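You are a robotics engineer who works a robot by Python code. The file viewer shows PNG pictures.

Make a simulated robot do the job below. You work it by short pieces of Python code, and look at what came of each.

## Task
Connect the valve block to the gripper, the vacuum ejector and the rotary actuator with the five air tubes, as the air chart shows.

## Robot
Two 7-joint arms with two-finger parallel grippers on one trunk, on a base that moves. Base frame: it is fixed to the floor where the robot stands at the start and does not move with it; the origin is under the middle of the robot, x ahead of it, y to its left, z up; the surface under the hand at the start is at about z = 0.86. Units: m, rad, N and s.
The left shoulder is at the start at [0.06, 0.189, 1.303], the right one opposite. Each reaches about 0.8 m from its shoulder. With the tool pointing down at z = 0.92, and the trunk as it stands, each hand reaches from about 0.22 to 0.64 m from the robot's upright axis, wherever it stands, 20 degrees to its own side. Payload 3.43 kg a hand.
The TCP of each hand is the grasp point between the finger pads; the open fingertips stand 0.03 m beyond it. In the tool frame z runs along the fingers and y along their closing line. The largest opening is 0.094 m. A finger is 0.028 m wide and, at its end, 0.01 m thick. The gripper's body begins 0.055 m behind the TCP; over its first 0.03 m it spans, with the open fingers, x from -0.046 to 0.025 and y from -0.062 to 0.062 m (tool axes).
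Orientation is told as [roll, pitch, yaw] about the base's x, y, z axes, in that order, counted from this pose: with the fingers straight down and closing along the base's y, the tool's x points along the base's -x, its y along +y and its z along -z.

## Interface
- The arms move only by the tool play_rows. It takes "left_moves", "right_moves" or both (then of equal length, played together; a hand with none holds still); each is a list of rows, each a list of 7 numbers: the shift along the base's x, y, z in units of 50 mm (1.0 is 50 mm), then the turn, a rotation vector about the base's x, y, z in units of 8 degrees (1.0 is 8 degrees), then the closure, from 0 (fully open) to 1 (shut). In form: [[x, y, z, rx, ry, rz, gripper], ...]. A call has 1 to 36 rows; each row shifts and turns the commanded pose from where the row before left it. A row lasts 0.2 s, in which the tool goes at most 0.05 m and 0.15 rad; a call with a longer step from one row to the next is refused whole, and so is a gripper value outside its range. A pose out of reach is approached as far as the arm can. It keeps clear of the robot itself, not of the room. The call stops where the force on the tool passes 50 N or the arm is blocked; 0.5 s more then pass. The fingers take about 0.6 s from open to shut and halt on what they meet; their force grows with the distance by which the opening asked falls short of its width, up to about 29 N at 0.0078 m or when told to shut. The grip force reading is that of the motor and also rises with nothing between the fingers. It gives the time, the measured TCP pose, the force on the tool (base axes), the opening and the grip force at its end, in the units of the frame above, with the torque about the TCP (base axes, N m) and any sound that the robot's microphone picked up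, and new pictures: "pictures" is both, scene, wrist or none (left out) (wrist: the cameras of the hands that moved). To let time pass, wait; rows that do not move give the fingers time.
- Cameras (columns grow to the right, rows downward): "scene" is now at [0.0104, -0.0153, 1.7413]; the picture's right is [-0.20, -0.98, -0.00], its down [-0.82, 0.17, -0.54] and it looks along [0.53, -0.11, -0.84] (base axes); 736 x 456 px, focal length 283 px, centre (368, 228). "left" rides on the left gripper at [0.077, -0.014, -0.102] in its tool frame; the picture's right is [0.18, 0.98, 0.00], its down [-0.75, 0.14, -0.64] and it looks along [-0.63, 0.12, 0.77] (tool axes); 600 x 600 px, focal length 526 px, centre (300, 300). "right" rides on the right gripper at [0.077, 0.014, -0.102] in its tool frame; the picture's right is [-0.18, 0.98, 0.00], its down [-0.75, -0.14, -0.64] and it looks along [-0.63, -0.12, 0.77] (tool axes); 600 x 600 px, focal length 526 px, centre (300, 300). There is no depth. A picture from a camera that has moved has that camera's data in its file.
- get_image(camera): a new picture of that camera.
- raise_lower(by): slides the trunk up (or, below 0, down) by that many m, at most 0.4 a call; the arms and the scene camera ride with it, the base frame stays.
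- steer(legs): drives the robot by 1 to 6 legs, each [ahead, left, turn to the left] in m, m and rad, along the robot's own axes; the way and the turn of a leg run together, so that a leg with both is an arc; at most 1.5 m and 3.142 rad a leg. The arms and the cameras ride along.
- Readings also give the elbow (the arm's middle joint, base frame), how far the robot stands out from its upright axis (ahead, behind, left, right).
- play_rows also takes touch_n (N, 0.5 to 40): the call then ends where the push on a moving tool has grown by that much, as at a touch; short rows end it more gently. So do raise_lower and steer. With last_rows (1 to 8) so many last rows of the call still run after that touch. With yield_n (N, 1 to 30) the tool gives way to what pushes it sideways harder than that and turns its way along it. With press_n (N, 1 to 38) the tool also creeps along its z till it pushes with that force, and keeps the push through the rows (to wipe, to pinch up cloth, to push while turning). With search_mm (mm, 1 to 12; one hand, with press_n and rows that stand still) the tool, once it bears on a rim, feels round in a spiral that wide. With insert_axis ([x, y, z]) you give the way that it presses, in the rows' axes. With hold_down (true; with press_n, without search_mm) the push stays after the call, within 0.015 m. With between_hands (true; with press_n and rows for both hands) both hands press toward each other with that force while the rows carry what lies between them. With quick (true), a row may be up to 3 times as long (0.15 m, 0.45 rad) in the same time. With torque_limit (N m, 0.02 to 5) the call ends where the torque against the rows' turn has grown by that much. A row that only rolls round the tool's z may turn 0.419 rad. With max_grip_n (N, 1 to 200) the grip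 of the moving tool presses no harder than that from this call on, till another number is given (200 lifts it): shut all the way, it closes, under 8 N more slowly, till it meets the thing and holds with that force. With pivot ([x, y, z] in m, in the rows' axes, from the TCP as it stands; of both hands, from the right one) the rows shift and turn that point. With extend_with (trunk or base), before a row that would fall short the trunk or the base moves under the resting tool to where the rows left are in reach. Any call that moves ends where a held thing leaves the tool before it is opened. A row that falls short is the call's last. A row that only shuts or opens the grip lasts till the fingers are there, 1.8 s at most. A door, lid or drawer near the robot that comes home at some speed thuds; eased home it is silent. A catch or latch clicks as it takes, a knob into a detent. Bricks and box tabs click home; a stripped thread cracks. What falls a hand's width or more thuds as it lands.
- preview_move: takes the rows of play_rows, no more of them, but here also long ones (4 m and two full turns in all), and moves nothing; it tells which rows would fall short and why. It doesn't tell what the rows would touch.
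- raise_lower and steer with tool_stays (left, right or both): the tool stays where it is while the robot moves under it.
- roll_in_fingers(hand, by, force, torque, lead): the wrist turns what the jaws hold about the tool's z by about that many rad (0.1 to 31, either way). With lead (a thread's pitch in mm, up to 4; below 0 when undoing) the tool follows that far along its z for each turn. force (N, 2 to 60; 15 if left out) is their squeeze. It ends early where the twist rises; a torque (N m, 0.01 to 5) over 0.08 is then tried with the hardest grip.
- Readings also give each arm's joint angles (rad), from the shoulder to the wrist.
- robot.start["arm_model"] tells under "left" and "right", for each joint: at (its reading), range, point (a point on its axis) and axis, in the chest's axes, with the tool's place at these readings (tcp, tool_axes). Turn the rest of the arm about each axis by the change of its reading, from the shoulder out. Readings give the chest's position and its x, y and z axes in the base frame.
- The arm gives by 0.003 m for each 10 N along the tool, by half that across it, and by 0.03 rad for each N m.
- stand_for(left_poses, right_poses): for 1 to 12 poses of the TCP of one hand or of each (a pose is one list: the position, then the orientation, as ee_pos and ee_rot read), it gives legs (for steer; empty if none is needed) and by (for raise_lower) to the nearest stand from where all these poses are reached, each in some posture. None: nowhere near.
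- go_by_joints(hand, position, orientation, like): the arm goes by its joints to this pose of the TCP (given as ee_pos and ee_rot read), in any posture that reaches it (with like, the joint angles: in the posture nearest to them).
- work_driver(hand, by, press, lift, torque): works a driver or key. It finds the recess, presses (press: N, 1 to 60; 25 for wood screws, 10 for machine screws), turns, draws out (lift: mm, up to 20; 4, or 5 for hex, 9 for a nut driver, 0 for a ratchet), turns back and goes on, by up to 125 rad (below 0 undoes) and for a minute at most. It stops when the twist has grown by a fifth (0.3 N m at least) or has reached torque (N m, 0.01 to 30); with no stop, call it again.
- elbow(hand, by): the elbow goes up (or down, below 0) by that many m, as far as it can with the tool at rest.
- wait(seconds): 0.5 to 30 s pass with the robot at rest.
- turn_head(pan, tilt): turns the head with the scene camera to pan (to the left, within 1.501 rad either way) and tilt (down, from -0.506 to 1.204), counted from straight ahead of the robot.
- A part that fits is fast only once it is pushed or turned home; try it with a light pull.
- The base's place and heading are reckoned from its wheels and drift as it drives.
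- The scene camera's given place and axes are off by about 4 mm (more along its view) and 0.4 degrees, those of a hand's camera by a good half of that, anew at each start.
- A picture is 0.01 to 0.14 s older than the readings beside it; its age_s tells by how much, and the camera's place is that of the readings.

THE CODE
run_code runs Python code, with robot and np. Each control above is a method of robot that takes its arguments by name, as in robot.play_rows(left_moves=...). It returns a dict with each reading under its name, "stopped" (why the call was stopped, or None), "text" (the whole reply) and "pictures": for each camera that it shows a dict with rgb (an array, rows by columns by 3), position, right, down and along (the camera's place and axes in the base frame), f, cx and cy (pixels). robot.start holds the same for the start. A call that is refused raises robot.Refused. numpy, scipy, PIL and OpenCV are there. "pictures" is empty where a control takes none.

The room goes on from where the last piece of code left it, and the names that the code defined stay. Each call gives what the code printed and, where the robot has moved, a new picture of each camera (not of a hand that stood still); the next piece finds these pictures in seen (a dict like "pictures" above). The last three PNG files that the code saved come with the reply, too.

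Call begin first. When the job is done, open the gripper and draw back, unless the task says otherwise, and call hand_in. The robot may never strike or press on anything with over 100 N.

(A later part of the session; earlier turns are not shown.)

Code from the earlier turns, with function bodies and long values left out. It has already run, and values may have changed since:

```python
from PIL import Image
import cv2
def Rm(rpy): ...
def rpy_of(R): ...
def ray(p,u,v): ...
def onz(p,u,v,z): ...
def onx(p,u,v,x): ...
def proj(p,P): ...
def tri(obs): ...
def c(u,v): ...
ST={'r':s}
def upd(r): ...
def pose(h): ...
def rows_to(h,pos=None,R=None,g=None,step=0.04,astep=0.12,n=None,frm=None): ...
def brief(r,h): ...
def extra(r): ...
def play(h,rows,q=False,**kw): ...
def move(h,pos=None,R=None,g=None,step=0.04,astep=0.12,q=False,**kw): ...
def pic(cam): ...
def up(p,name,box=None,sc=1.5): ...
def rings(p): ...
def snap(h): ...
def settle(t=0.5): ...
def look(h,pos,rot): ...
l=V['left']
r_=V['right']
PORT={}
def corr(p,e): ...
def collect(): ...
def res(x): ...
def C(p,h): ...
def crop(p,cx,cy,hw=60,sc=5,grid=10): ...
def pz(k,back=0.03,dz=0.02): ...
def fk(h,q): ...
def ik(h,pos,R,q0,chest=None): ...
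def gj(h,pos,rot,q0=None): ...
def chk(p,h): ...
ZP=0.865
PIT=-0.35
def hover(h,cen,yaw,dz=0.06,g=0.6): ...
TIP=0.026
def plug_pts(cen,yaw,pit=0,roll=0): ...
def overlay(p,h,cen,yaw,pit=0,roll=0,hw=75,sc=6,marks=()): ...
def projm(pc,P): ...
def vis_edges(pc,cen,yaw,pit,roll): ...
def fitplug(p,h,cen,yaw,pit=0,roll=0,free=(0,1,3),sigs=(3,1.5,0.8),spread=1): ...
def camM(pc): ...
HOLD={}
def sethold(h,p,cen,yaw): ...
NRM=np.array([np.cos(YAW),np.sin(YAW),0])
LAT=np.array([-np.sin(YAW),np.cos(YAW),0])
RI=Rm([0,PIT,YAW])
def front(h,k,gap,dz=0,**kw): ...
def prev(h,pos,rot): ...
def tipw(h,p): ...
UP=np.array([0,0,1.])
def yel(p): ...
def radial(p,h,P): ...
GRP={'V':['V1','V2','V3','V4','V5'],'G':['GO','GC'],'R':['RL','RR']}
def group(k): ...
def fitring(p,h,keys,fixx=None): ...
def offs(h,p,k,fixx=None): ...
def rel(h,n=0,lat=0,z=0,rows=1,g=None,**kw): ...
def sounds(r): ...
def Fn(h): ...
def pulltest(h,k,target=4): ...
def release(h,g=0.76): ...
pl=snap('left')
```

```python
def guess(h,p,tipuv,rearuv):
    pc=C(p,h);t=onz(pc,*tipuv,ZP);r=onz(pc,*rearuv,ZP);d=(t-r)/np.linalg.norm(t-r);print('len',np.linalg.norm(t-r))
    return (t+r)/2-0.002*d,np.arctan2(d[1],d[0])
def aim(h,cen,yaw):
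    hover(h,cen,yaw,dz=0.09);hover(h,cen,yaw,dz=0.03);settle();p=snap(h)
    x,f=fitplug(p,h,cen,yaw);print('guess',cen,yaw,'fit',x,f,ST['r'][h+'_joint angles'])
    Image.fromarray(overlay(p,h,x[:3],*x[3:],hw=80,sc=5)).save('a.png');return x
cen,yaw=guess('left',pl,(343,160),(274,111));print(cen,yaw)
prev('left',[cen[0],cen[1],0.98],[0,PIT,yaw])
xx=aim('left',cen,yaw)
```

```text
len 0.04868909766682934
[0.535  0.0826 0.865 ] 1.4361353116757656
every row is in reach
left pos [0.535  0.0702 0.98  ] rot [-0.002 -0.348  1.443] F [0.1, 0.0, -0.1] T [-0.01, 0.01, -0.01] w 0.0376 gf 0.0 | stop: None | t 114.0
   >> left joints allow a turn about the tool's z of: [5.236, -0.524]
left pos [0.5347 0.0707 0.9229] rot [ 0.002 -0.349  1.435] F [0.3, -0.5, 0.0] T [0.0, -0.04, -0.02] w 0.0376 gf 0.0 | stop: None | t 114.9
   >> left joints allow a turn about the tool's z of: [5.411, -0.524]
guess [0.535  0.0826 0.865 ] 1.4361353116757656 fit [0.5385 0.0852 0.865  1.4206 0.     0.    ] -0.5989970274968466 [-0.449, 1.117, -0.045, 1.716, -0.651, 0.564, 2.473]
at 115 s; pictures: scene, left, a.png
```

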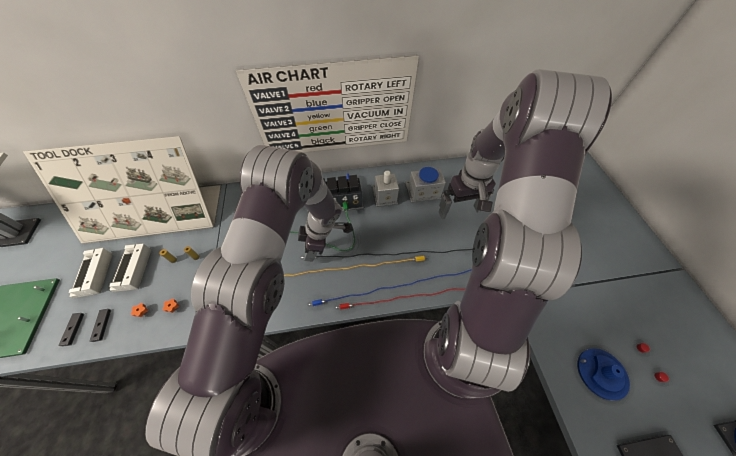

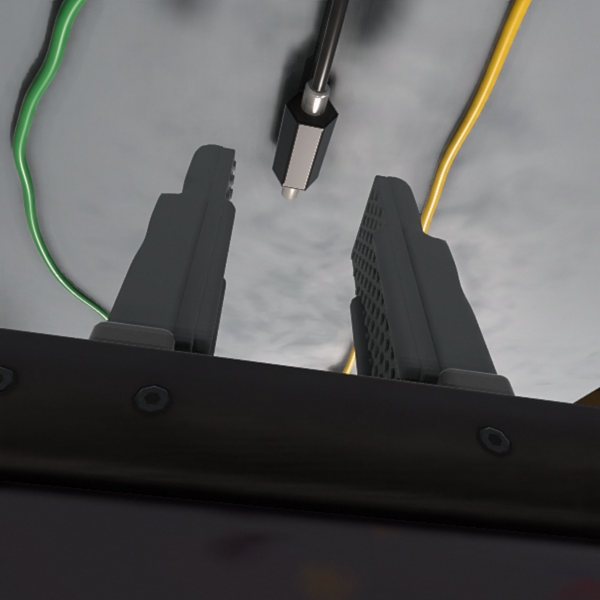

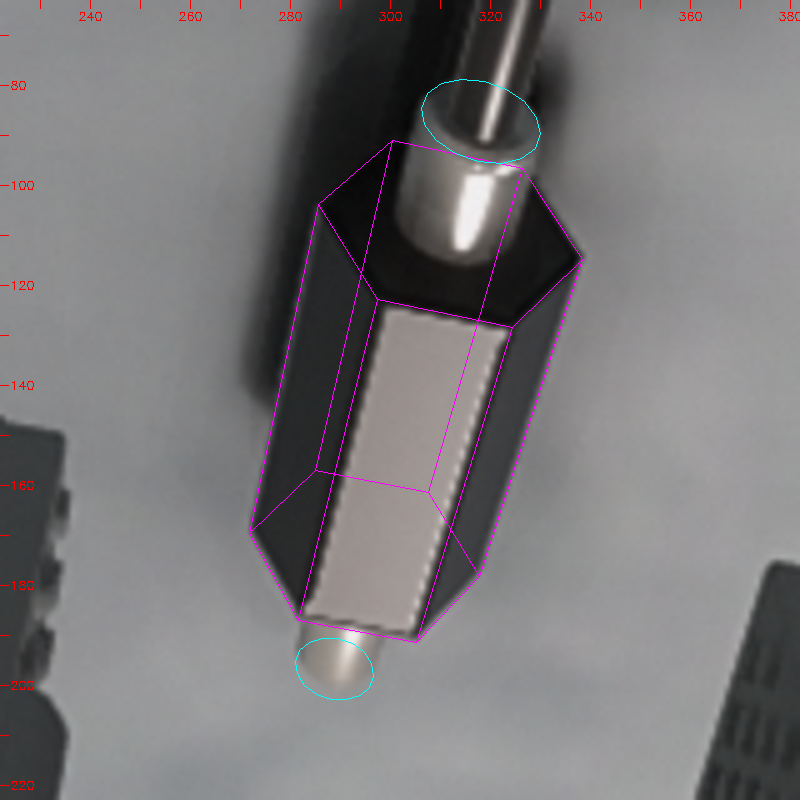

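```python
LATOFF={'right':-0.0011,'left':0.0}
def grab(h,x,fw=0.012):
    cen=x[:3].copy();yaw=x[3]
    hover(h,cen,yaw,dz=0.008,g=0.65);settle()
    p=snap(h);x1,f=fitplug(p,h,cen,yaw)
    d=np.array([np.cos(x1[3]),np.sin(x1[3]),0]);lt=np.array([-d[1],d[0],0])
    e=x1[:3]-p['tcp'];a,b=e@d-fw,e@lt-LATOFF[h];dy=x1[3]-rpy_of(p['R'])[2];print('corr',a,b,dy)
    if abs(a)>0.008 or abs(b)>0.008 or abs(dy)>0.15:
        Image.fromarray(overlay(p,h,x1[:3],*x1[3:],hw=80,sc=5)).save('a.png');raise Exception('fit off')
    play(h,[[*((a*d+b*lt)/0.05),0,0,np.degrees(dy)/8,0.65]],q=True)
    r=play(h,[[0,0,-0.02,0,0,0,0.65]]*14,touch_n=2.5,q=True);brief(r,h)
    settle();p0=snap(h);x2,f=fitplug(p0,h,x1[:3],x1[3],sigs=(1.5,0.8),spread=0.6)
    play(h,[[0,0,0,0,0,0,g] for g in (0.75,0.8,0.85,1,1)]);settle();pa=snap(h)
    yt=rpy_of(pa['R'])[2];d=np.array([np.cos(yt),np.sin(yt),0]);lt=np.array([-d[1],d[0],0])
    c2=x2[:3]-lt*((x2[:3]-pa['tcp'])@lt-LATOFF[h])
    x3,f=fitplug(pa,h,c2,yt,free=(0,1),sigs=(1.5,0.8),spread=0.3)
    print('open fit',(x2[:3]-p0['tcp'])@d,(x2[:3]-p0['tcp'])@lt,'shut fit',(x3[:3]-pa['tcp'])@d,(x3[:3]-pa['tcp'])@lt,'z',pa['tcp'][2])
    sethold(h,pa,x3[:3],yt)
    play(h,[[0,0,0.2,0,0,0,1.0]]*4);settle();pb=snap(h)
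    Image.fromarray(np.hstack([overlay(p0,h,x2[:3],*x2[3:],hw=70,sc=4),overlay(pa,h,x3[:3],*x3[3:],hw=70,sc=4),held(h,pb,hw=70,sc=4)])).save('a.png')
def held(h,p,**kw):
    t,ax=tipw(h,p);return overlay(p,h,t-TIP*ax,np.arctan2(ax[1],ax[0]),-np.arcsin(ax[2]),**kw)
grab('left',xx)
```

```text
left pos [0.5366 0.0753 0.898 ] rot [ 0.005 -0.349  1.419] F [-0.3, 0.0, -0.3] T [-0.04, -0.01, 0.0] w 0.0324 gf 0.2 | stop: None | t 116.9
   >> left joints allow a turn about the tool's z of: [5.411, -0.524]
corr -0.002254862744828178 0.000505073519821656 0.015164115954414248
left pos [0.5344 0.0725 0.8941] rot [ 0.001 -0.355  1.432] F [-1.0, 0.4, 0.7] T [0.01, 0.03, 0.0] w 0.0324 gf 0.1 | stop: stopped in row 8 (left hand): the force on the tool changed by as much as was asked; the commanded pose now lies on the row's line, as far along as the tool got | t 120.2
left pos [0.5342 0.072  0.8939] rot [-0.004 -0.355  1.437] F [0.2, -0.1, 2.4] T [0.02, -0.03, 0.03] w 0.0147 gf 26.8 | stop: None | t 122.2
   >> left joints allow a turn about the tool's z of: [5.411, -0.524]
open fit 0.015043799600179694 -0.0025907051539318065 shut fit 0.01400846576910701 -0.0047413142991225895 z 0.8939
[-0.0275 -0.0046  0.041 ] [-0.9376  0.0014  0.3476]
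left pos [0.5332 0.0715 0.9324] rot [-0.003 -0.355  1.435] F [-0.3, -0.1, -0.3] T [-0.01, -0.01, 0.02] w 0.0147 gf 26.5 | stop: None | t 123.9
   >> left joints allow a turn about the tool's z of: [5.411, -0.524]
at 124 s; pictures: scene, left, a.png
```

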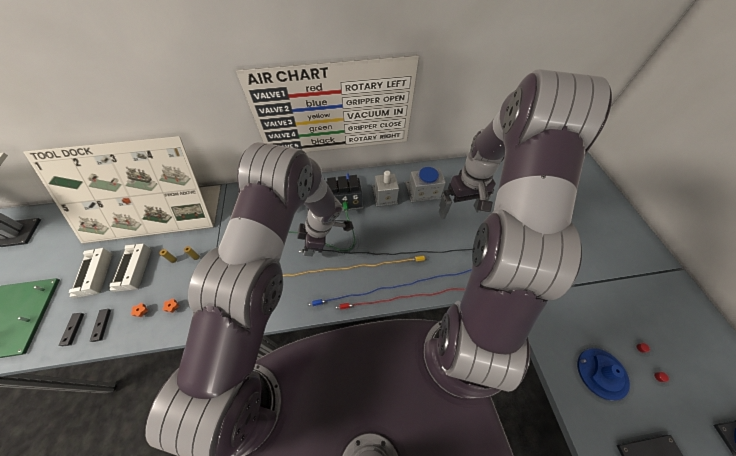

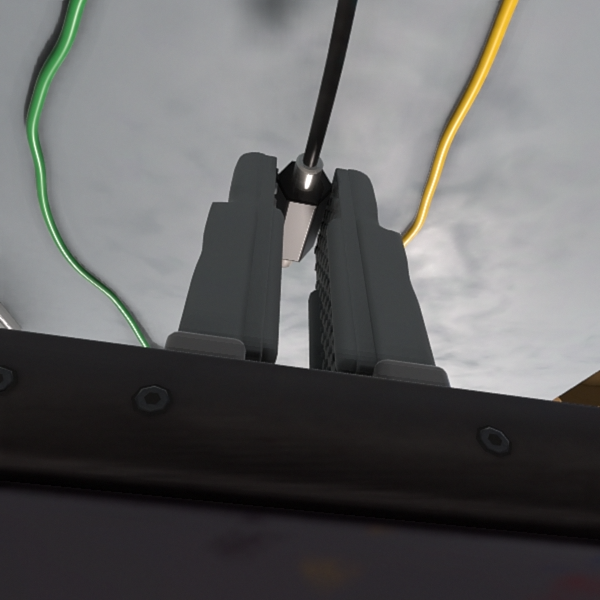

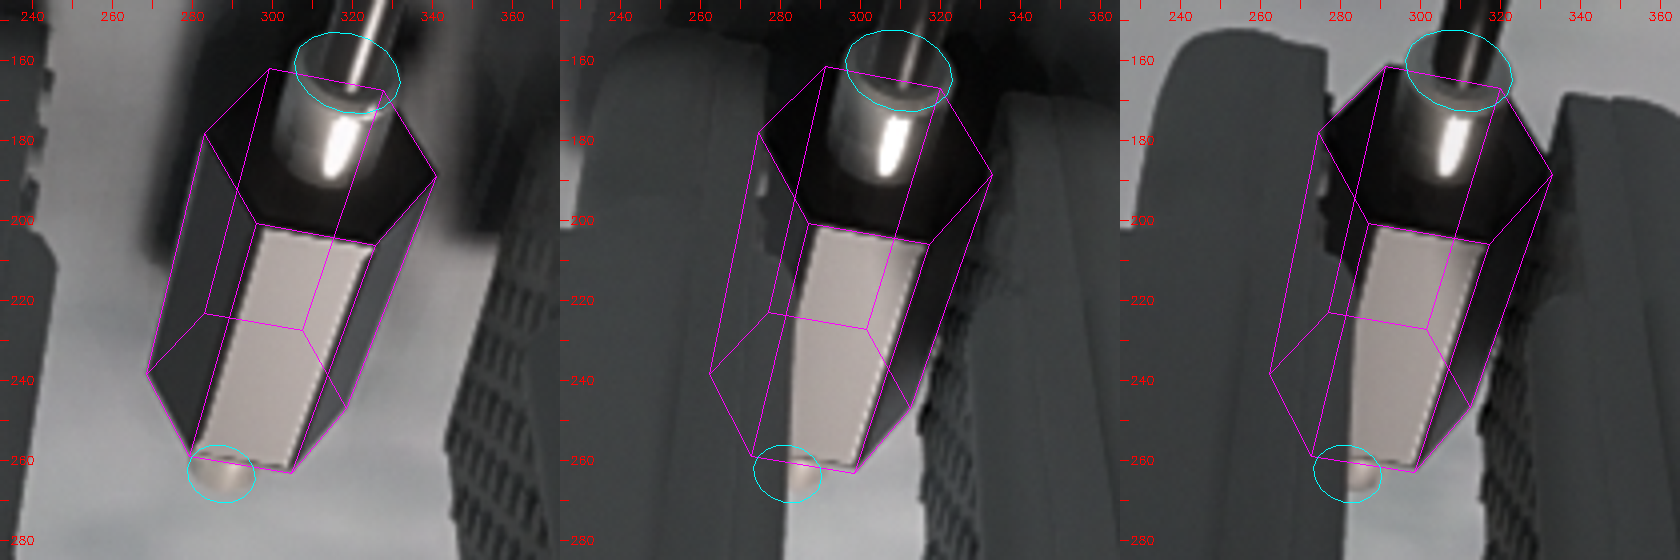

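```python
for h,p in [('left',HOLD['left']['ref']),('left',snap('left')),('left',l[3]),('left',l[5]),('right',HOLD['right']['ref']),('right',r_[3])]:
    print(h,p['R'].T@(p['position']-p['tcp']),p['R'].T@p['along'],p['R'].T@p['right'])
for h in ('left','right'):
    p=HOLD[h]['ref']
    for pp in (p,C(p,h)):
        print(h,[np.round(proj(pp,p['tcp']+p['R']@np.array(v)),1) for v in ([0.014,-0.0075,0.03],[0.014,0.0075,0.03])])
```

```text
left [ 0.0759 -0.0167 -0.1004] [-0.6319  0.1196  0.7657] [ 0.1847  0.9828 -0.001 ]
left [ 0.0753 -0.0167 -0.1024] [-0.6302  0.1186  0.7673] [ 0.1841  0.9829 -0.0007]
left [ 0.0751 -0.0147 -0.1019] [-0.6313  0.1157  0.7669] [0.1831 0.983  0.0024]
left [ 0.076  -0.0138 -0.0998] [-0.6306  0.1185  0.767 ] [ 0.1827  0.9832 -0.0018]
right [ 0.0779  0.0145 -0.1018] [-0.6331 -0.1162  0.7654] [-0.1818  0.9834 -0.001 ]
right [ 0.0769  0.0134 -0.1014] [-0.6323 -0.1182  0.7657] [-0.1837  0.983   0.0001]
left [array([290.6, 165. ]), array([345.3, 174.5])]
left [array([296.4, 163.3]), array([350.3, 173.2])]
right [array([263. , 176.8]), array([317.1, 167.5])]
right [array([276.7, 188.5]), array([330.2, 179.5])]
at 124 s; pictures: none, as the robot has not moved
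```

```python
HOLD['left']['tipt'][1]=-0.002
prev('left',[0.56,-0.09,0.98],[0,PIT,0.5])
move('left',[0.54,0.03,0.98],[0,PIT,1.2],step=0.02,astep=0.08)
move('left',[0.56,-0.09,0.98],[0,PIT,0.4],step=0.02,astep=0.08)
front('left','V5',0.035,0.012,step=0.02,astep=0.08);settle();print(ST['r']['left_joint angles'])
p=snap('left');e,_=offs('left',p,'V5');Image.fromarray(held('left',p,hw=100,sc=4)).save('a.png')
```

```text
every row is in reach
left pos [0.5419 0.0305 0.9817] rot [ 0.006 -0.345  1.201] F [-0.5, 0.4, -0.5] T [0.01, -0.02, 0.03] w 0.0147 gf 26.4 | stop: None | t 125.7
   >> left joints allow a turn about the tool's z of: [5.236, -0.698]
left pos [ 0.5602 -0.0909  0.9797] rot [ 0.001 -0.35   0.396] F [-0.3, -0.5, 0.0] T [-0.02, 0.01, 0.02] w 0.0147 gf 26.5 | stop: None | t 128.3
   >> left joints allow a turn about the tool's z of: [4.712, -1.222]
left pos [ 0.6159 -0.0888  0.9438] rot [-0.004 -0.347 -0.059] F [-0.7, -0.3, 0.3] T [0.02, -0.02, -0.02] w 0.0147 gf 26.7 | stop: None | t 130.0
   >> left joints allow a turn about the tool's z of: [4.014, -1.92]
[-0.59, 1.208, -0.112, 1.443, -0.538, 0.339, 1.018]
  ring shift [-0.6  0.   0.5] score 47.2 | hole-tip (n,lat,z) mm [ 35.7  -1.7 -10.7] axis lat,z 0.003 -0.007
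at 130 s; pictures: scene, left, a.png
```

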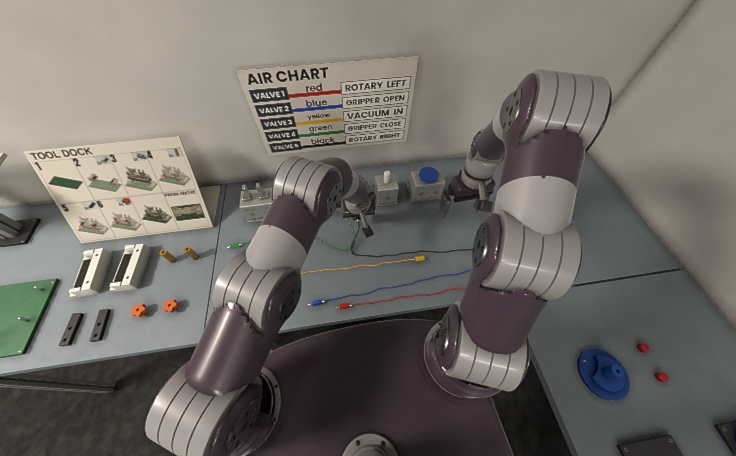

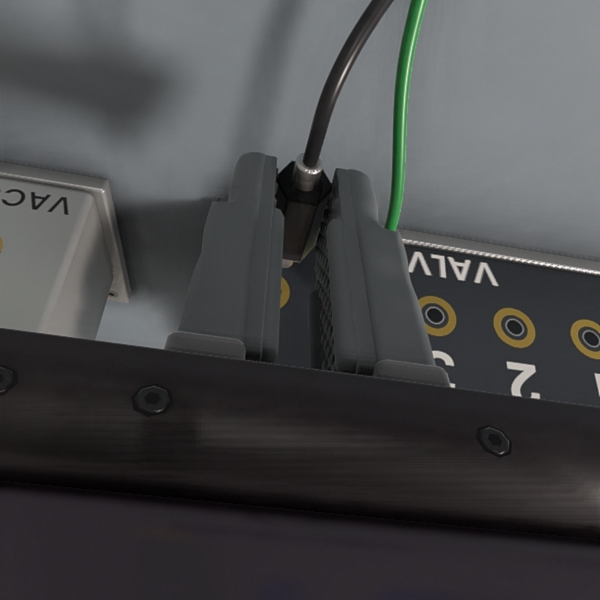

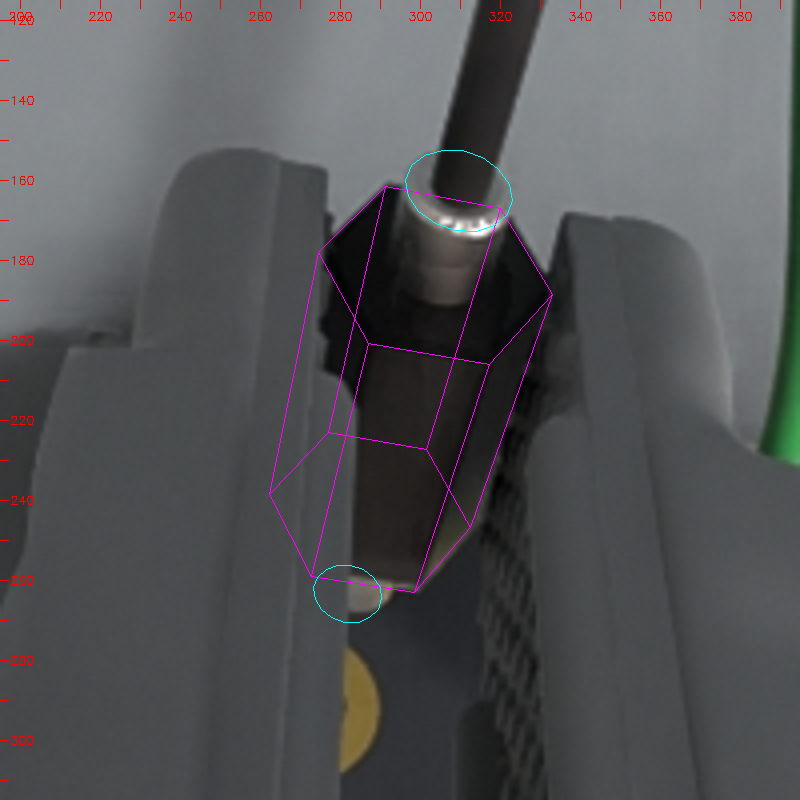

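```python
BIAS={'right':np.array([0,0.0005,0.0008]),'left':np.zeros(3)}
def align(h,k,gap=0.004):
    for gp in (0.012,gap,gap,gap,gap):
        p=snap(h);e,_=offs(h,p,k);e=e-BIAS[h]
        if gp==gap and abs(e[1])<0.0005 and abs(e[2])<0.0005 and abs(e[0]-gap)<0.002: break
        d=np.array([e[0]-gp,e[1],e[2]])
        if np.linalg.norm(d)>0.05 or abs(d[1])>0.008: raise Exception('far')
        r=rel(h,*d,rows=max(2,int(np.linalg.norm(d)/0.005)),q=True,touch_n=6);settle()
        if r['stopped']: print(r['stopped']);break
    return p
def enter(h,k):
    r=rel(h,0.014,rows=14,touch_n=4,q=True);settle();brief(ST['r'],h);print(r['stopped'])
    p=snap(h);e,_=offs(h,p,k);Image.fromarray(held(h,p,hw=80,sc=5)).save('a.png');return e
align('left','V5');e=enter('left','V5')
```

```text
ring shift [-0.7 -0.   0.6] score 45.7 | hole-tip (n,lat,z) mm [ 35.5  -1.7 -10.6] axis lat,z 0.003 -0.007
  ring shift [ 1.4  0.7 -0.3] score 48.5 | hole-tip (n,lat,z) mm [13.  -0.1 -0.8] axis lat,z 0.003 -0.006
  ring shift [ 1.  -1.  -2.1] score 50.1 | hole-tip (n,lat,z) mm [ 4.   0.3 -0.3] axis lat,z 0.001 -0.007
left pos [ 0.6583 -0.0933  0.9319] rot [-0.003 -0.345 -0.06 ] F [-1.6, -1.8, -2.7] T [-0.03, 0.09, -0.05] w 0.0147 gf 26.4 | stop: None | t 137.6
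stopped in row 13 (left hand): the force on the tool changed by as much as was asked; the commanded pose now lies on the row's line, as far along as the tool got
  ring shift [ 1.2 -0.   0.1] score 44.0 | hole-tip (n,lat,z) mm [-6.4  0.1  0.6] axis lat,z 0.002 -0.011
at 138 s; pictures: scene, left, a.png
```

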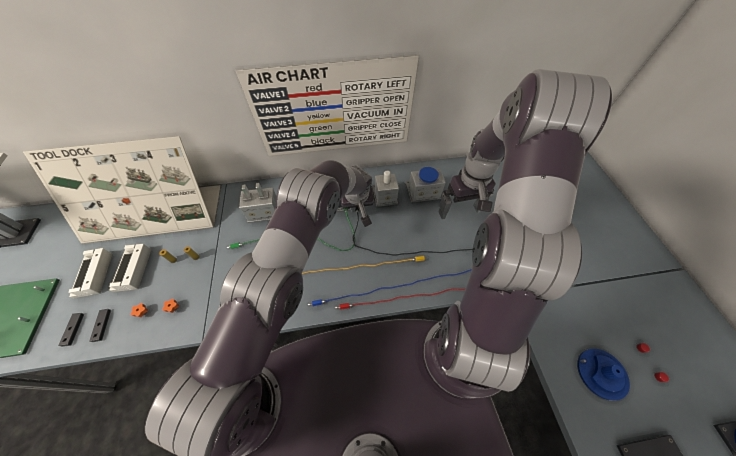

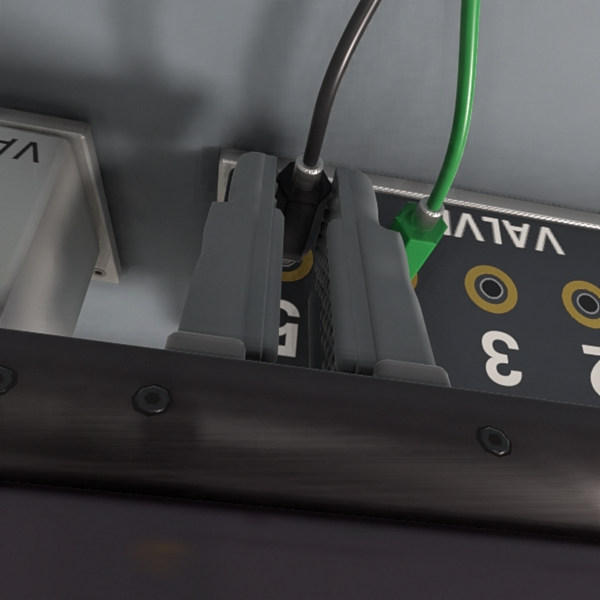

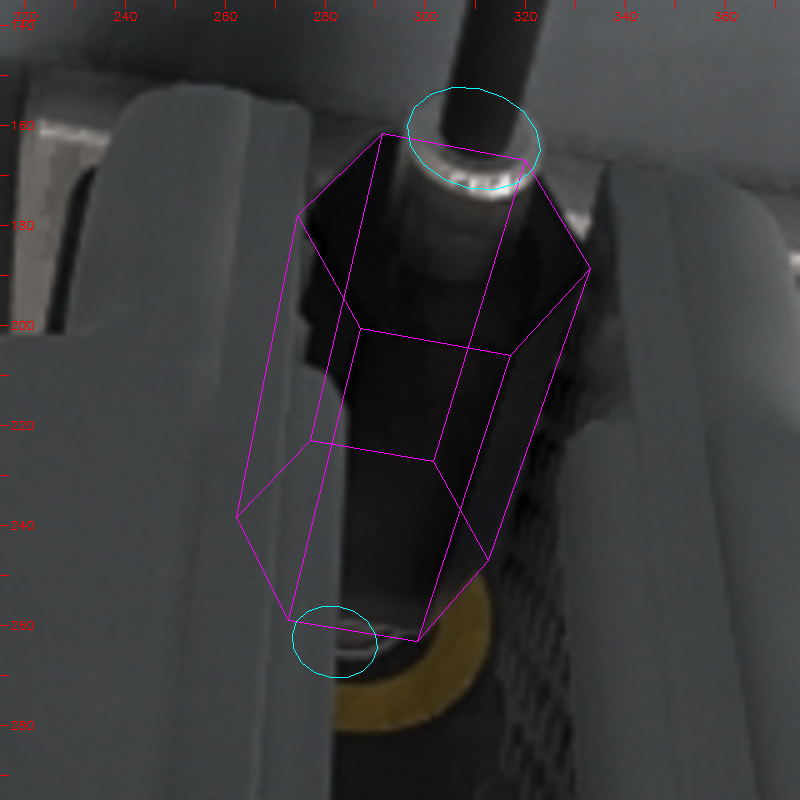

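```python
def push(h,k):
    for i in range(10):
        r=rel(h,0.002,rows=3,q=True,touch_n=15);sn=sounds(r);r2=settle();sn+=sounds(r2)
        print(i,r2[h+'_force'],r['stopped'],sn)
        if sn or -Fn(h)>22: break
    e,_=offs(h,snap(h),k);return sn,e
def finish(h,k):
    sn,e=push(h,k)
    if not sn: print('NO SNAP');return False
    e2,_=pulltest(h,k)
    if Fn(h)<3 or e2[0]-e[0]>0.001: print('PULL?');return False
    p=snap(h);Image.fromarray(held(h,p,hw=80,sc=5)).save('a.png')
    release(h);settle();return True
finish('left','V5')
```

```text
0 [-5.5, -0.4, -0.4] None []
1 [-4.1, 0.0, -1.9] None []
2 [-7.4, -0.7, -1.2] None []
3 [-9.9, 1.0, -1.5] None []
4 [-10.7, 0.5, -0.4] None []
5 [-8.8, 0.2, -0.9] None ['heard: snap']
  ring shift [ 0.3 -1.3 -0.1] score 40.5 | hole-tip (n,lat,z) mm [-15.1  -0.4   1.1] axis lat,z -0.001 -0.019
0 [ 0.6673 -0.0941  0.9305] [-7.7, -2.2, -0.9] [] []
1 [ 0.6672 -0.0942  0.9304] [-3.8, -0.1, -1.4] [] []
2 [ 0.6672 -0.0941  0.9303] [-1.0, -1.0, -3.0] [] []
3 [ 0.667  -0.0941  0.9302] [4.0, -1.5, -2.6] [] []
  ring shift [0.6 0.1 0.2] score 41.0 | hole-tip (n,lat,z) mm [-14.9  -0.2   0.9] axis lat,z 0.002 -0.006
left pos [ 0.6675 -0.0929  0.9332] rot [-0.004 -0.347 -0.059] F [0.2, -0.6, 0.0] T [0.0, 0.0, -0.02] w 0.0226 gf 0.1 | stop: None | t 151.2
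   >> left joints allow a turn about the tool's z of: [3.665, -2.269]
None []
left pos [ 0.6235 -0.0892  0.9933] rot [-0.006 -0.348 -0.06 ] F [-0.3, -0.9, 0.5] T [-0.01, -0.04, 0.02] w 0.0226 gf 0.1 | stop: None | t 153.5
   >> left joints allow a turn about the tool's z of: [3.84, -2.094]
at 154 s; pictures: scene, left, a.png
```

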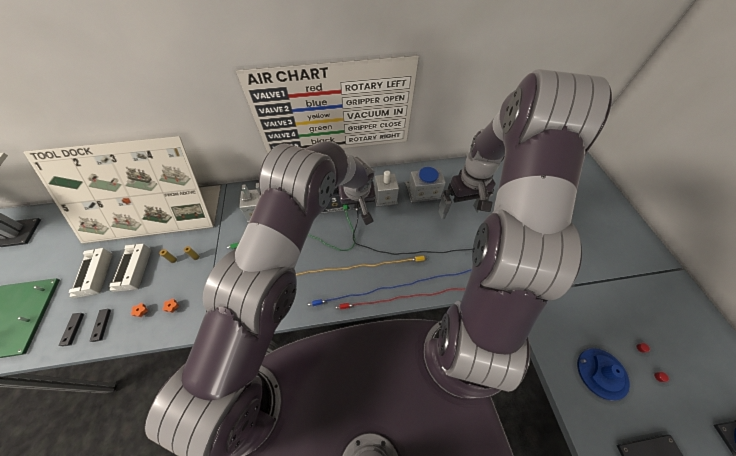

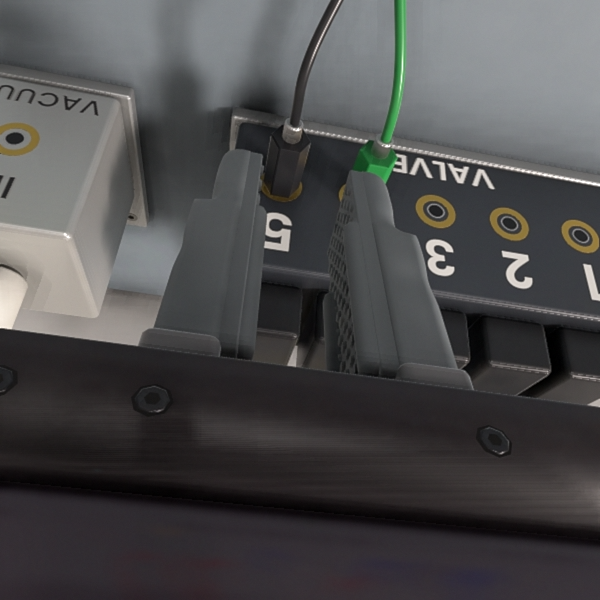

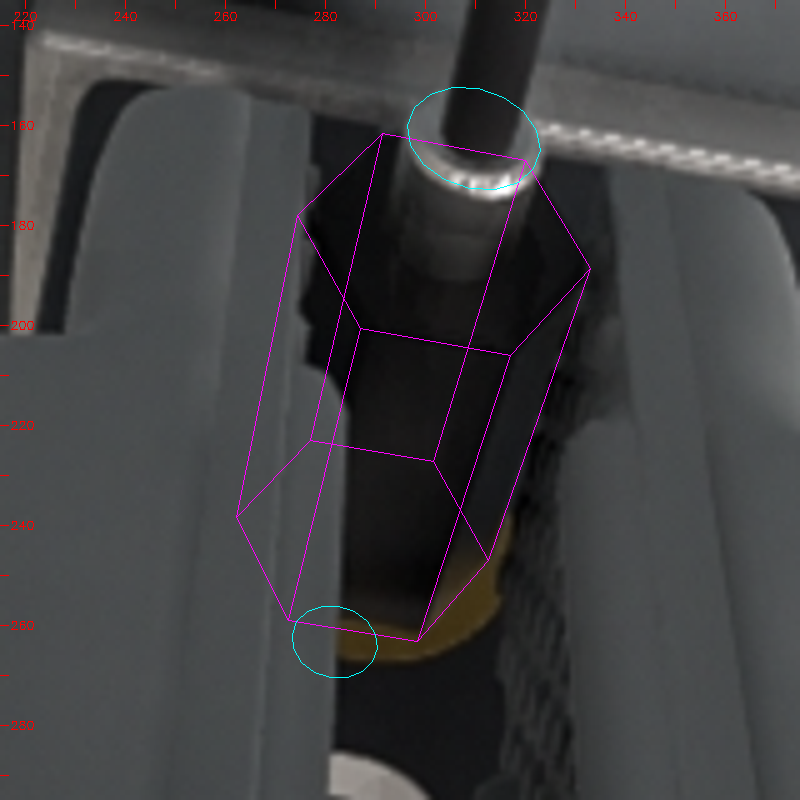

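```python
BIAS['left']=np.array([0,0,0.0006])
move('left',[0.55,0.0,1.04],[0,-0.1,0],g=0,q=True)
move('left',[0.56,0.28,1.02],[0,0,0.3],g=0)
move('right',[0.42,-0.45,1.02],[0,0,-0.3],g=0);settle()
pl=snap('left');pr=snap('right')
```

```text
left pos [0.5587 0.2796 1.0185] rot [ 0.    -0.003  0.295] F [-0.1, 0.1, 0.1] T [0.0, 0.02, 0.05] w 0.0938 gf 0.1 | stop: None | t 157.9
   >> left joints allow a turn about the tool's z of: [2.967, -2.793]
right pos [ 0.418  -0.4483  1.0201] rot [ 0.002 -0.002 -0.299] F [0.1, -0.8, -0.3] T [-0.01, 0.03, 0.0] w 0.0935 gf 0.1 | stop: None | t 159.3
   >> right joints allow a turn about the tool's z of: [3.316, -2.443]
at 160 s; pictures: scene, right, left
```

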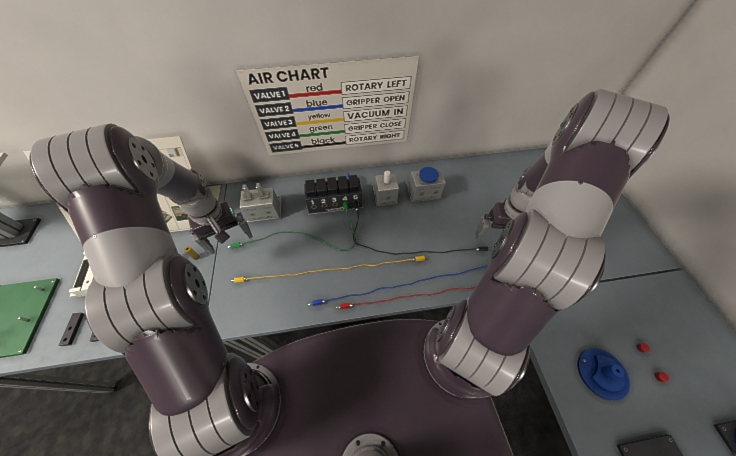

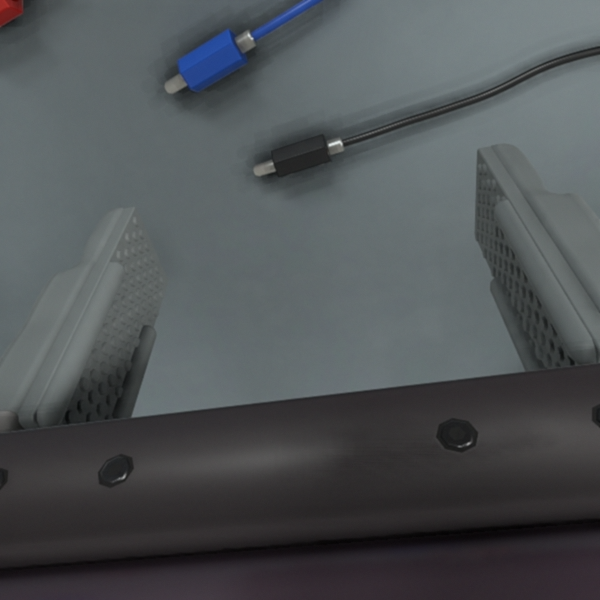

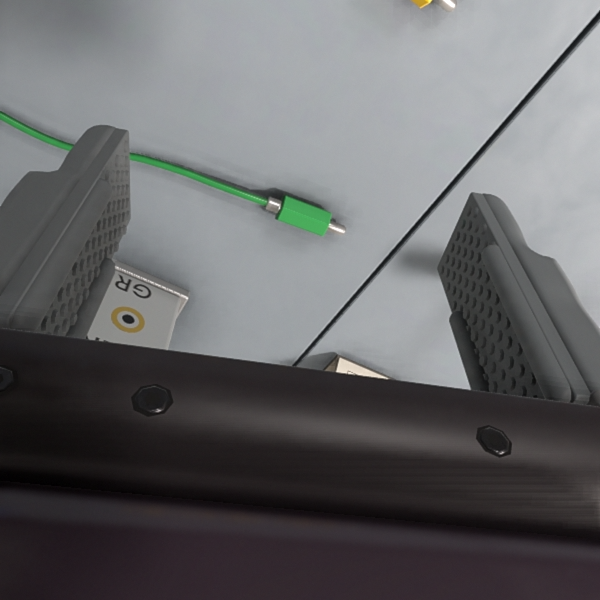

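```python
for k in ('GO','GC','VA','RL','RR'): PORT[k]=PORT[k]-0.003*NRM
cen,yaw=guess('left',pl,(345,231),(267,203));print(cen,yaw)
cenB,yawB=guess('right',pr,(254,172),(343,146));print(cenB,yawB)
prev('left',[cen[0],cen[1],0.98],[0,PIT,yaw])
LATOFF['left']=-0.003
xx=aim('left',cen,yaw)
```

```text
len 0.047835669838768635
[0.6274 0.3163 0.865 ] 1.6722444982330344
len 0.04818094739581558
[ 0.447  -0.4698  0.865 ] -1.7534169910082846
every row is in reach
left pos [0.6286 0.3048 0.9825] rot [ 0.002 -0.348  1.674] F [0.0, -0.2, -0.6] T [0.03, 0.02, -0.02] w 0.0379 gf 0.0 | stop: None | t 162.6
   >> left joints allow a turn about the tool's z of: [4.887, -1.047]
left pos [0.6292 0.306  0.9205] rot [ 0.005 -0.351  1.675] F [-0.1, -0.1, 0.3] T [-0.02, -0.01, -0.01] w 0.0379 gf 0.0 | stop: None | t 163.5
   >> left joints allow a turn about the tool's z of: [4.887, -0.873]
guess [0.6274 0.3163 0.865 ] 1.6722444982330344 fit [0.6306 0.3194 0.865  1.6596 0.     0.    ] -0.5027634382430892 [0.096, 1.225, 0.028, 1.26, -0.552, 0.712, 2.016]
at 164 s; pictures: scene, left, a.png
```

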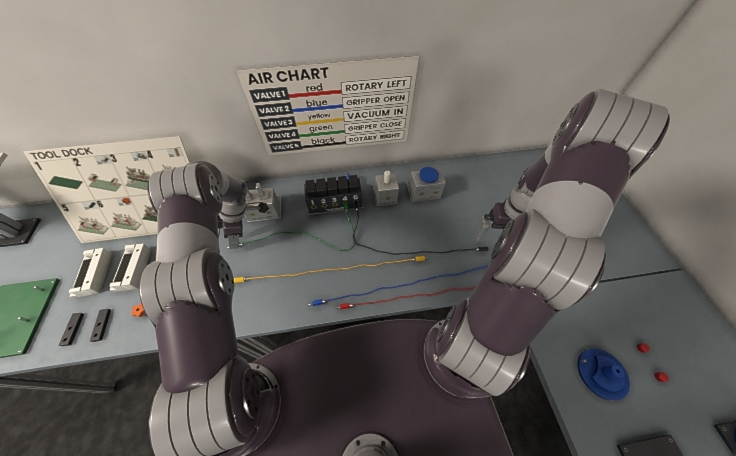

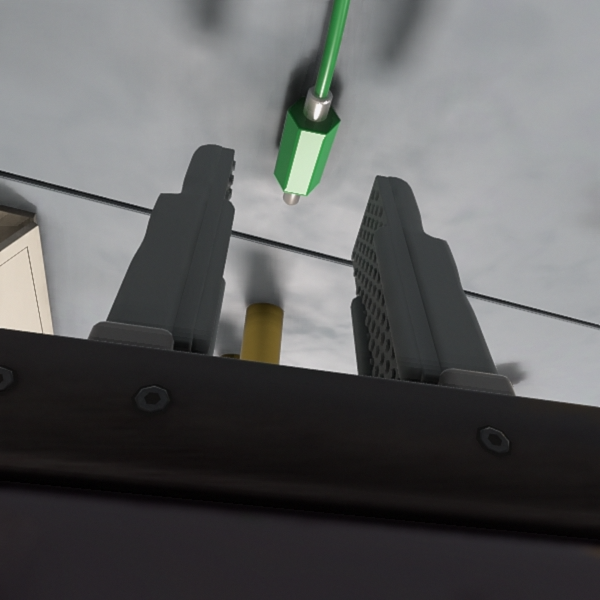

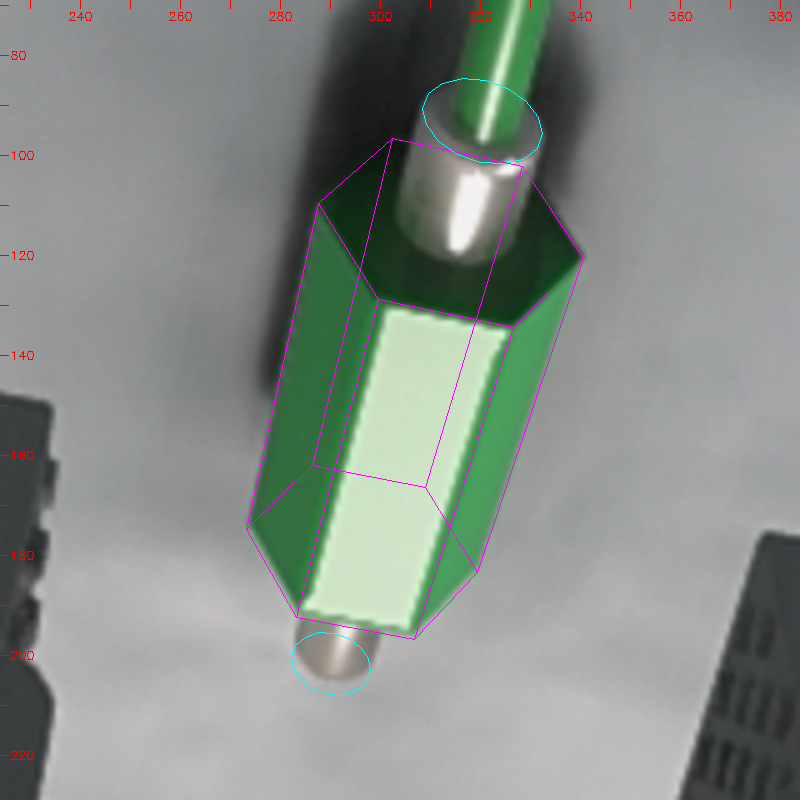

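```python
HREF={}
for h,dz in (('left',0.0008),('right',0.001)):
    M=camM(C(HOLD[h]['ref'],h));u=M.T@UP;HREF[h]=(u,u@HOLD[h]['tipc']+dz)
BIAS={'right':np.array([0,0.0004,0]),'left':np.array([0,-0.0001,0])}
def sethold(h,p,cen,yaw):
    pc=C(p,h);M=camM(pc);d=np.array([np.cos(yaw),np.sin(yaw),0])
    tc=M.T@(cen+TIP*d-pc['position']);u,hh=HREF[h];k=hh/(u@tc);print('height fix mm',round((hh-u@tc)*1000,1));tc=tc*k
    tt=p['R'].T@(pc['position']+M@tc-p['tcp']);tt[1]=-0.002
    HOLD[h]=dict(tipc=tc,axc=M.T@d,tipt=tt,axt=p['R'].T@d,ref=p);print(tt)
grab('left',xx)
```

```text
left pos [0.6319 0.3076 0.9006] rot [-0.001 -0.348  1.659] F [0.7, 0.7, 0.1] T [0.03, 0.05, 0.0] w 0.0328 gf 0.1 | stop: None | t 164.8
   >> left joints allow a turn about the tool's z of: [4.887, -0.873]
corr -0.0006197612334139097 0.004397021058865838 0.010691059274724024
left pos [0.6264 0.3069 0.8921] rot [ 0.    -0.35   1.668] F [-0.4, 0.5, 1.3] T [0.02, 0.02, -0.03] w 0.0328 gf 0.1 | stop: stopped in row 8 (left hand): the force on the tool changed by as much as was asked; the commanded pose now lies on the row's line, as far along as the tool got | t 167.9
left pos [0.6257 0.3078 0.8936] rot [-0.005 -0.353  1.669] F [0.4, 1.3, 0.8] T [0.02, -0.01, 0.01] w 0.0147 gf 26.6 | stop: None | t 170.0
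   >> left joints allow a turn about the tool's z of: [5.061, -0.873]
open fit 0.011436412881889157 -0.004832496560559603 shut fit 0.009552999485800117 -0.005080363090147867 z 0.8936
height fix mm -0.3
[-0.0237 -0.002   0.0395]
left pos [0.6261 0.3067 0.9328] rot [-0.007 -0.353  1.672] F [0.1, 0.0, -0.1] T [0.0, 0.02, 0.02] w 0.0147 gf 26.3 | stop: None | t 171.7
   >> left joints allow a turn about the tool's z of: [4.887, -1.047]
at 172 s; pictures: scene, left, a.png
```

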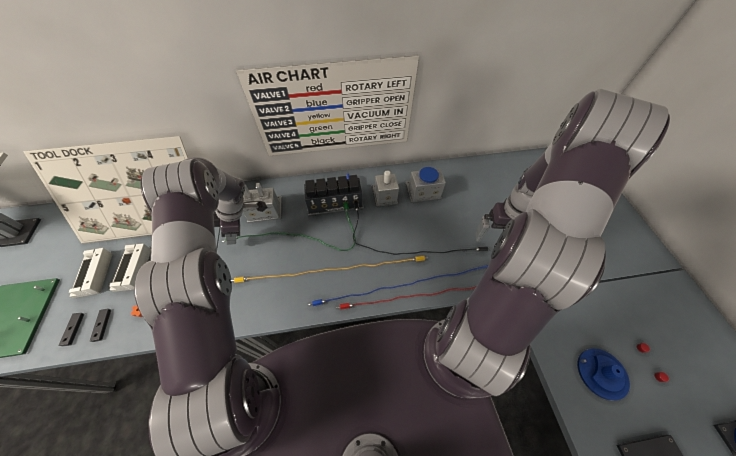

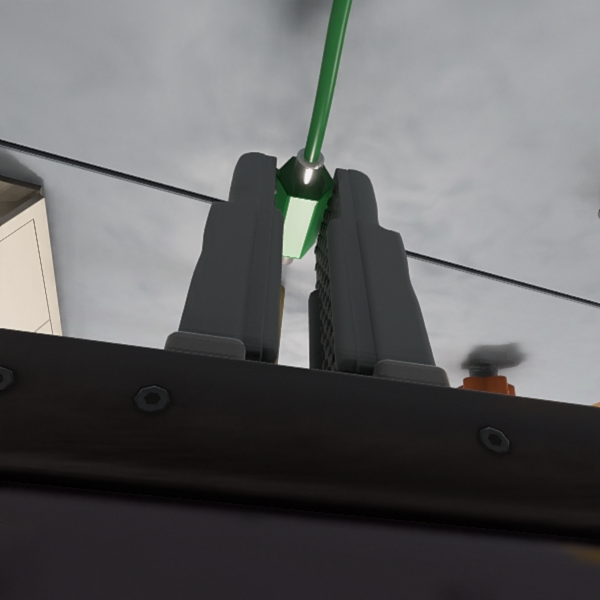

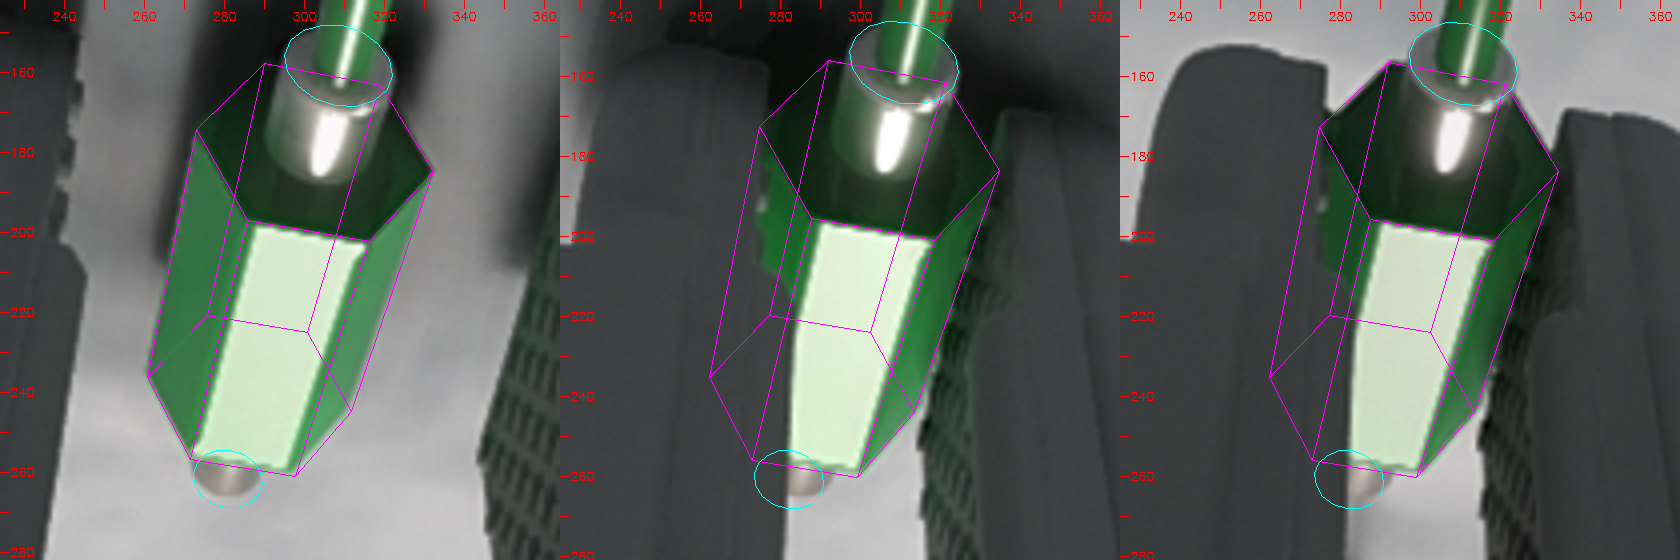

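```python
move('left',[0.6,0.25,0.965],[0,PIT,0.8],step=0.02,astep=0.08)
front('left','GC',0.035,0.012,step=0.02,astep=0.08);settle();print(ST['r']['left_joint angles'])
p=snap('left');e,_=offs('left',p,'GC');Image.fromarray(held('left',p,hw=100,sc=4)).save('a.png')
```

```text
left pos [0.6028 0.2486 0.9666] rot [-0.001 -0.343  0.798] F [0.6, -0.3, -0.8] T [-0.01, -0.02, -0.02] w 0.0147 gf 26.5 | stop: None | t 174.8
   >> left joints allow a turn about the tool's z of: [4.712, -1.745]
left pos [0.6378 0.2084 0.9423] rot [-0.003 -0.352 -0.054] F [-0.3, -0.6, -0.5] T [-0.01, 0.04, 0.02] w 0.0147 gf 26.5 | stop: None | t 179.1
   >> left joints allow a turn about the tool's z of: [2.793, -4.189]
[0.058, 0.667, 0.689, 1.26, 0.243, 0.178, -0.342]
  ring shift [ 27.6   4.6 -14.7] score 1.9 | hole-tip (n,lat,z) mm [ 64.8   1.2 -27.3] axis lat,z 0.007 0.0
at 180 s; pictures: scene, left, a.png
```

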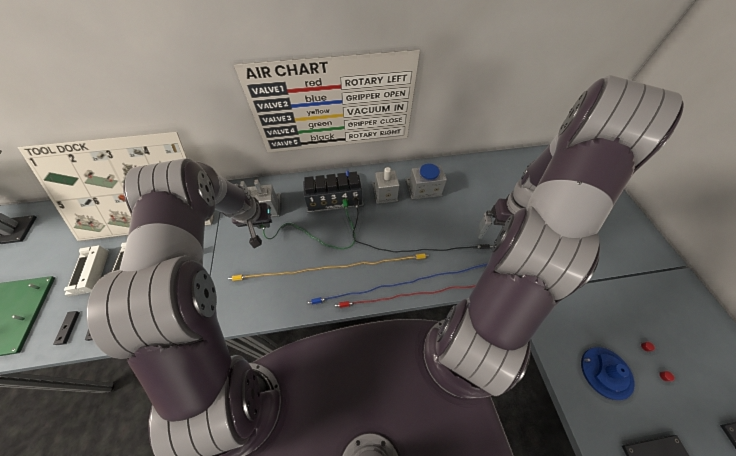

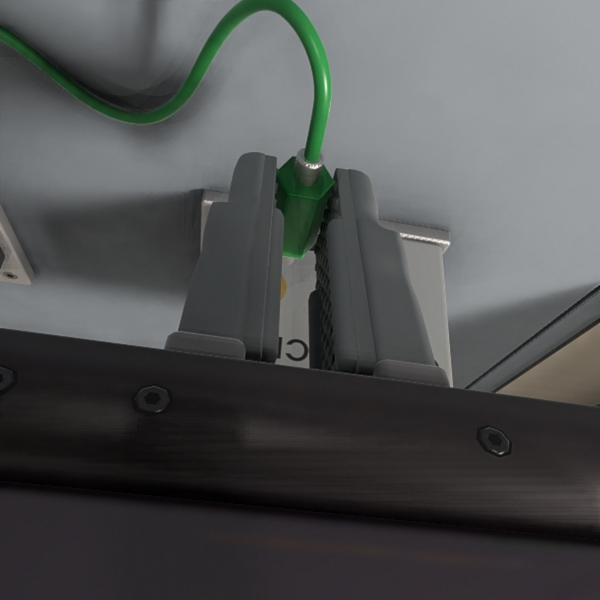

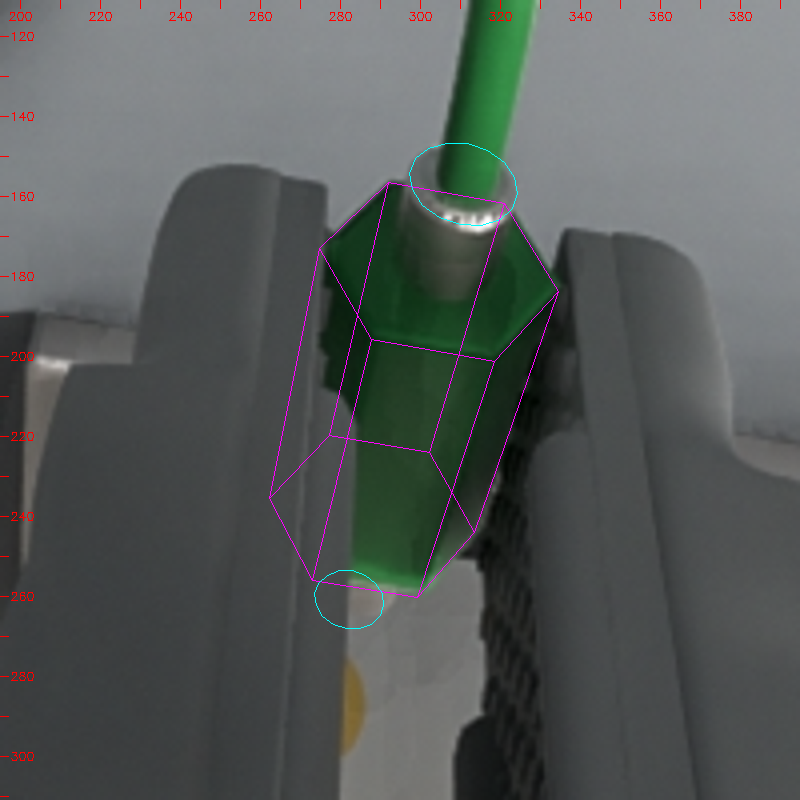

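```python
def survey(h,k,views=((0.03,0.07,0),(0.015,0.06,0))):
    dls=[];ims=[]
    for gap,dz,lt in views:
        move(h,PORT[k]-gap*NRM+[0,0,dz]+lt*LAT-RI@HOLD[h]['tipt'],RI,step=0.015,q=True);settle();p=snap(h)
        z,dl,f=fitring(p,h,group(k));print('survey',np.round(z,1),round(f,1));dls.append(dl)
        a=p['rgb'].copy()
        for kk in group(k):
            cv2.drawMarker(a,tuple(np.round(proj(C(p,h),PORT[kk]+dl)).astype(int).tolist()),(255,0,0),cv2.MARKER_CROSS,10,1)
        ims.append(a[:400])
    Image.fromarray(np.hstack(ims)).save('b.png');return dls
dls=survey('left','GC')
```

```text
survey [ 1.6 -0.8 -1.5] 18.0
survey [-0.1 -0.2  0.2] 23.6
at 183 s; pictures: scene, left, b.png
```

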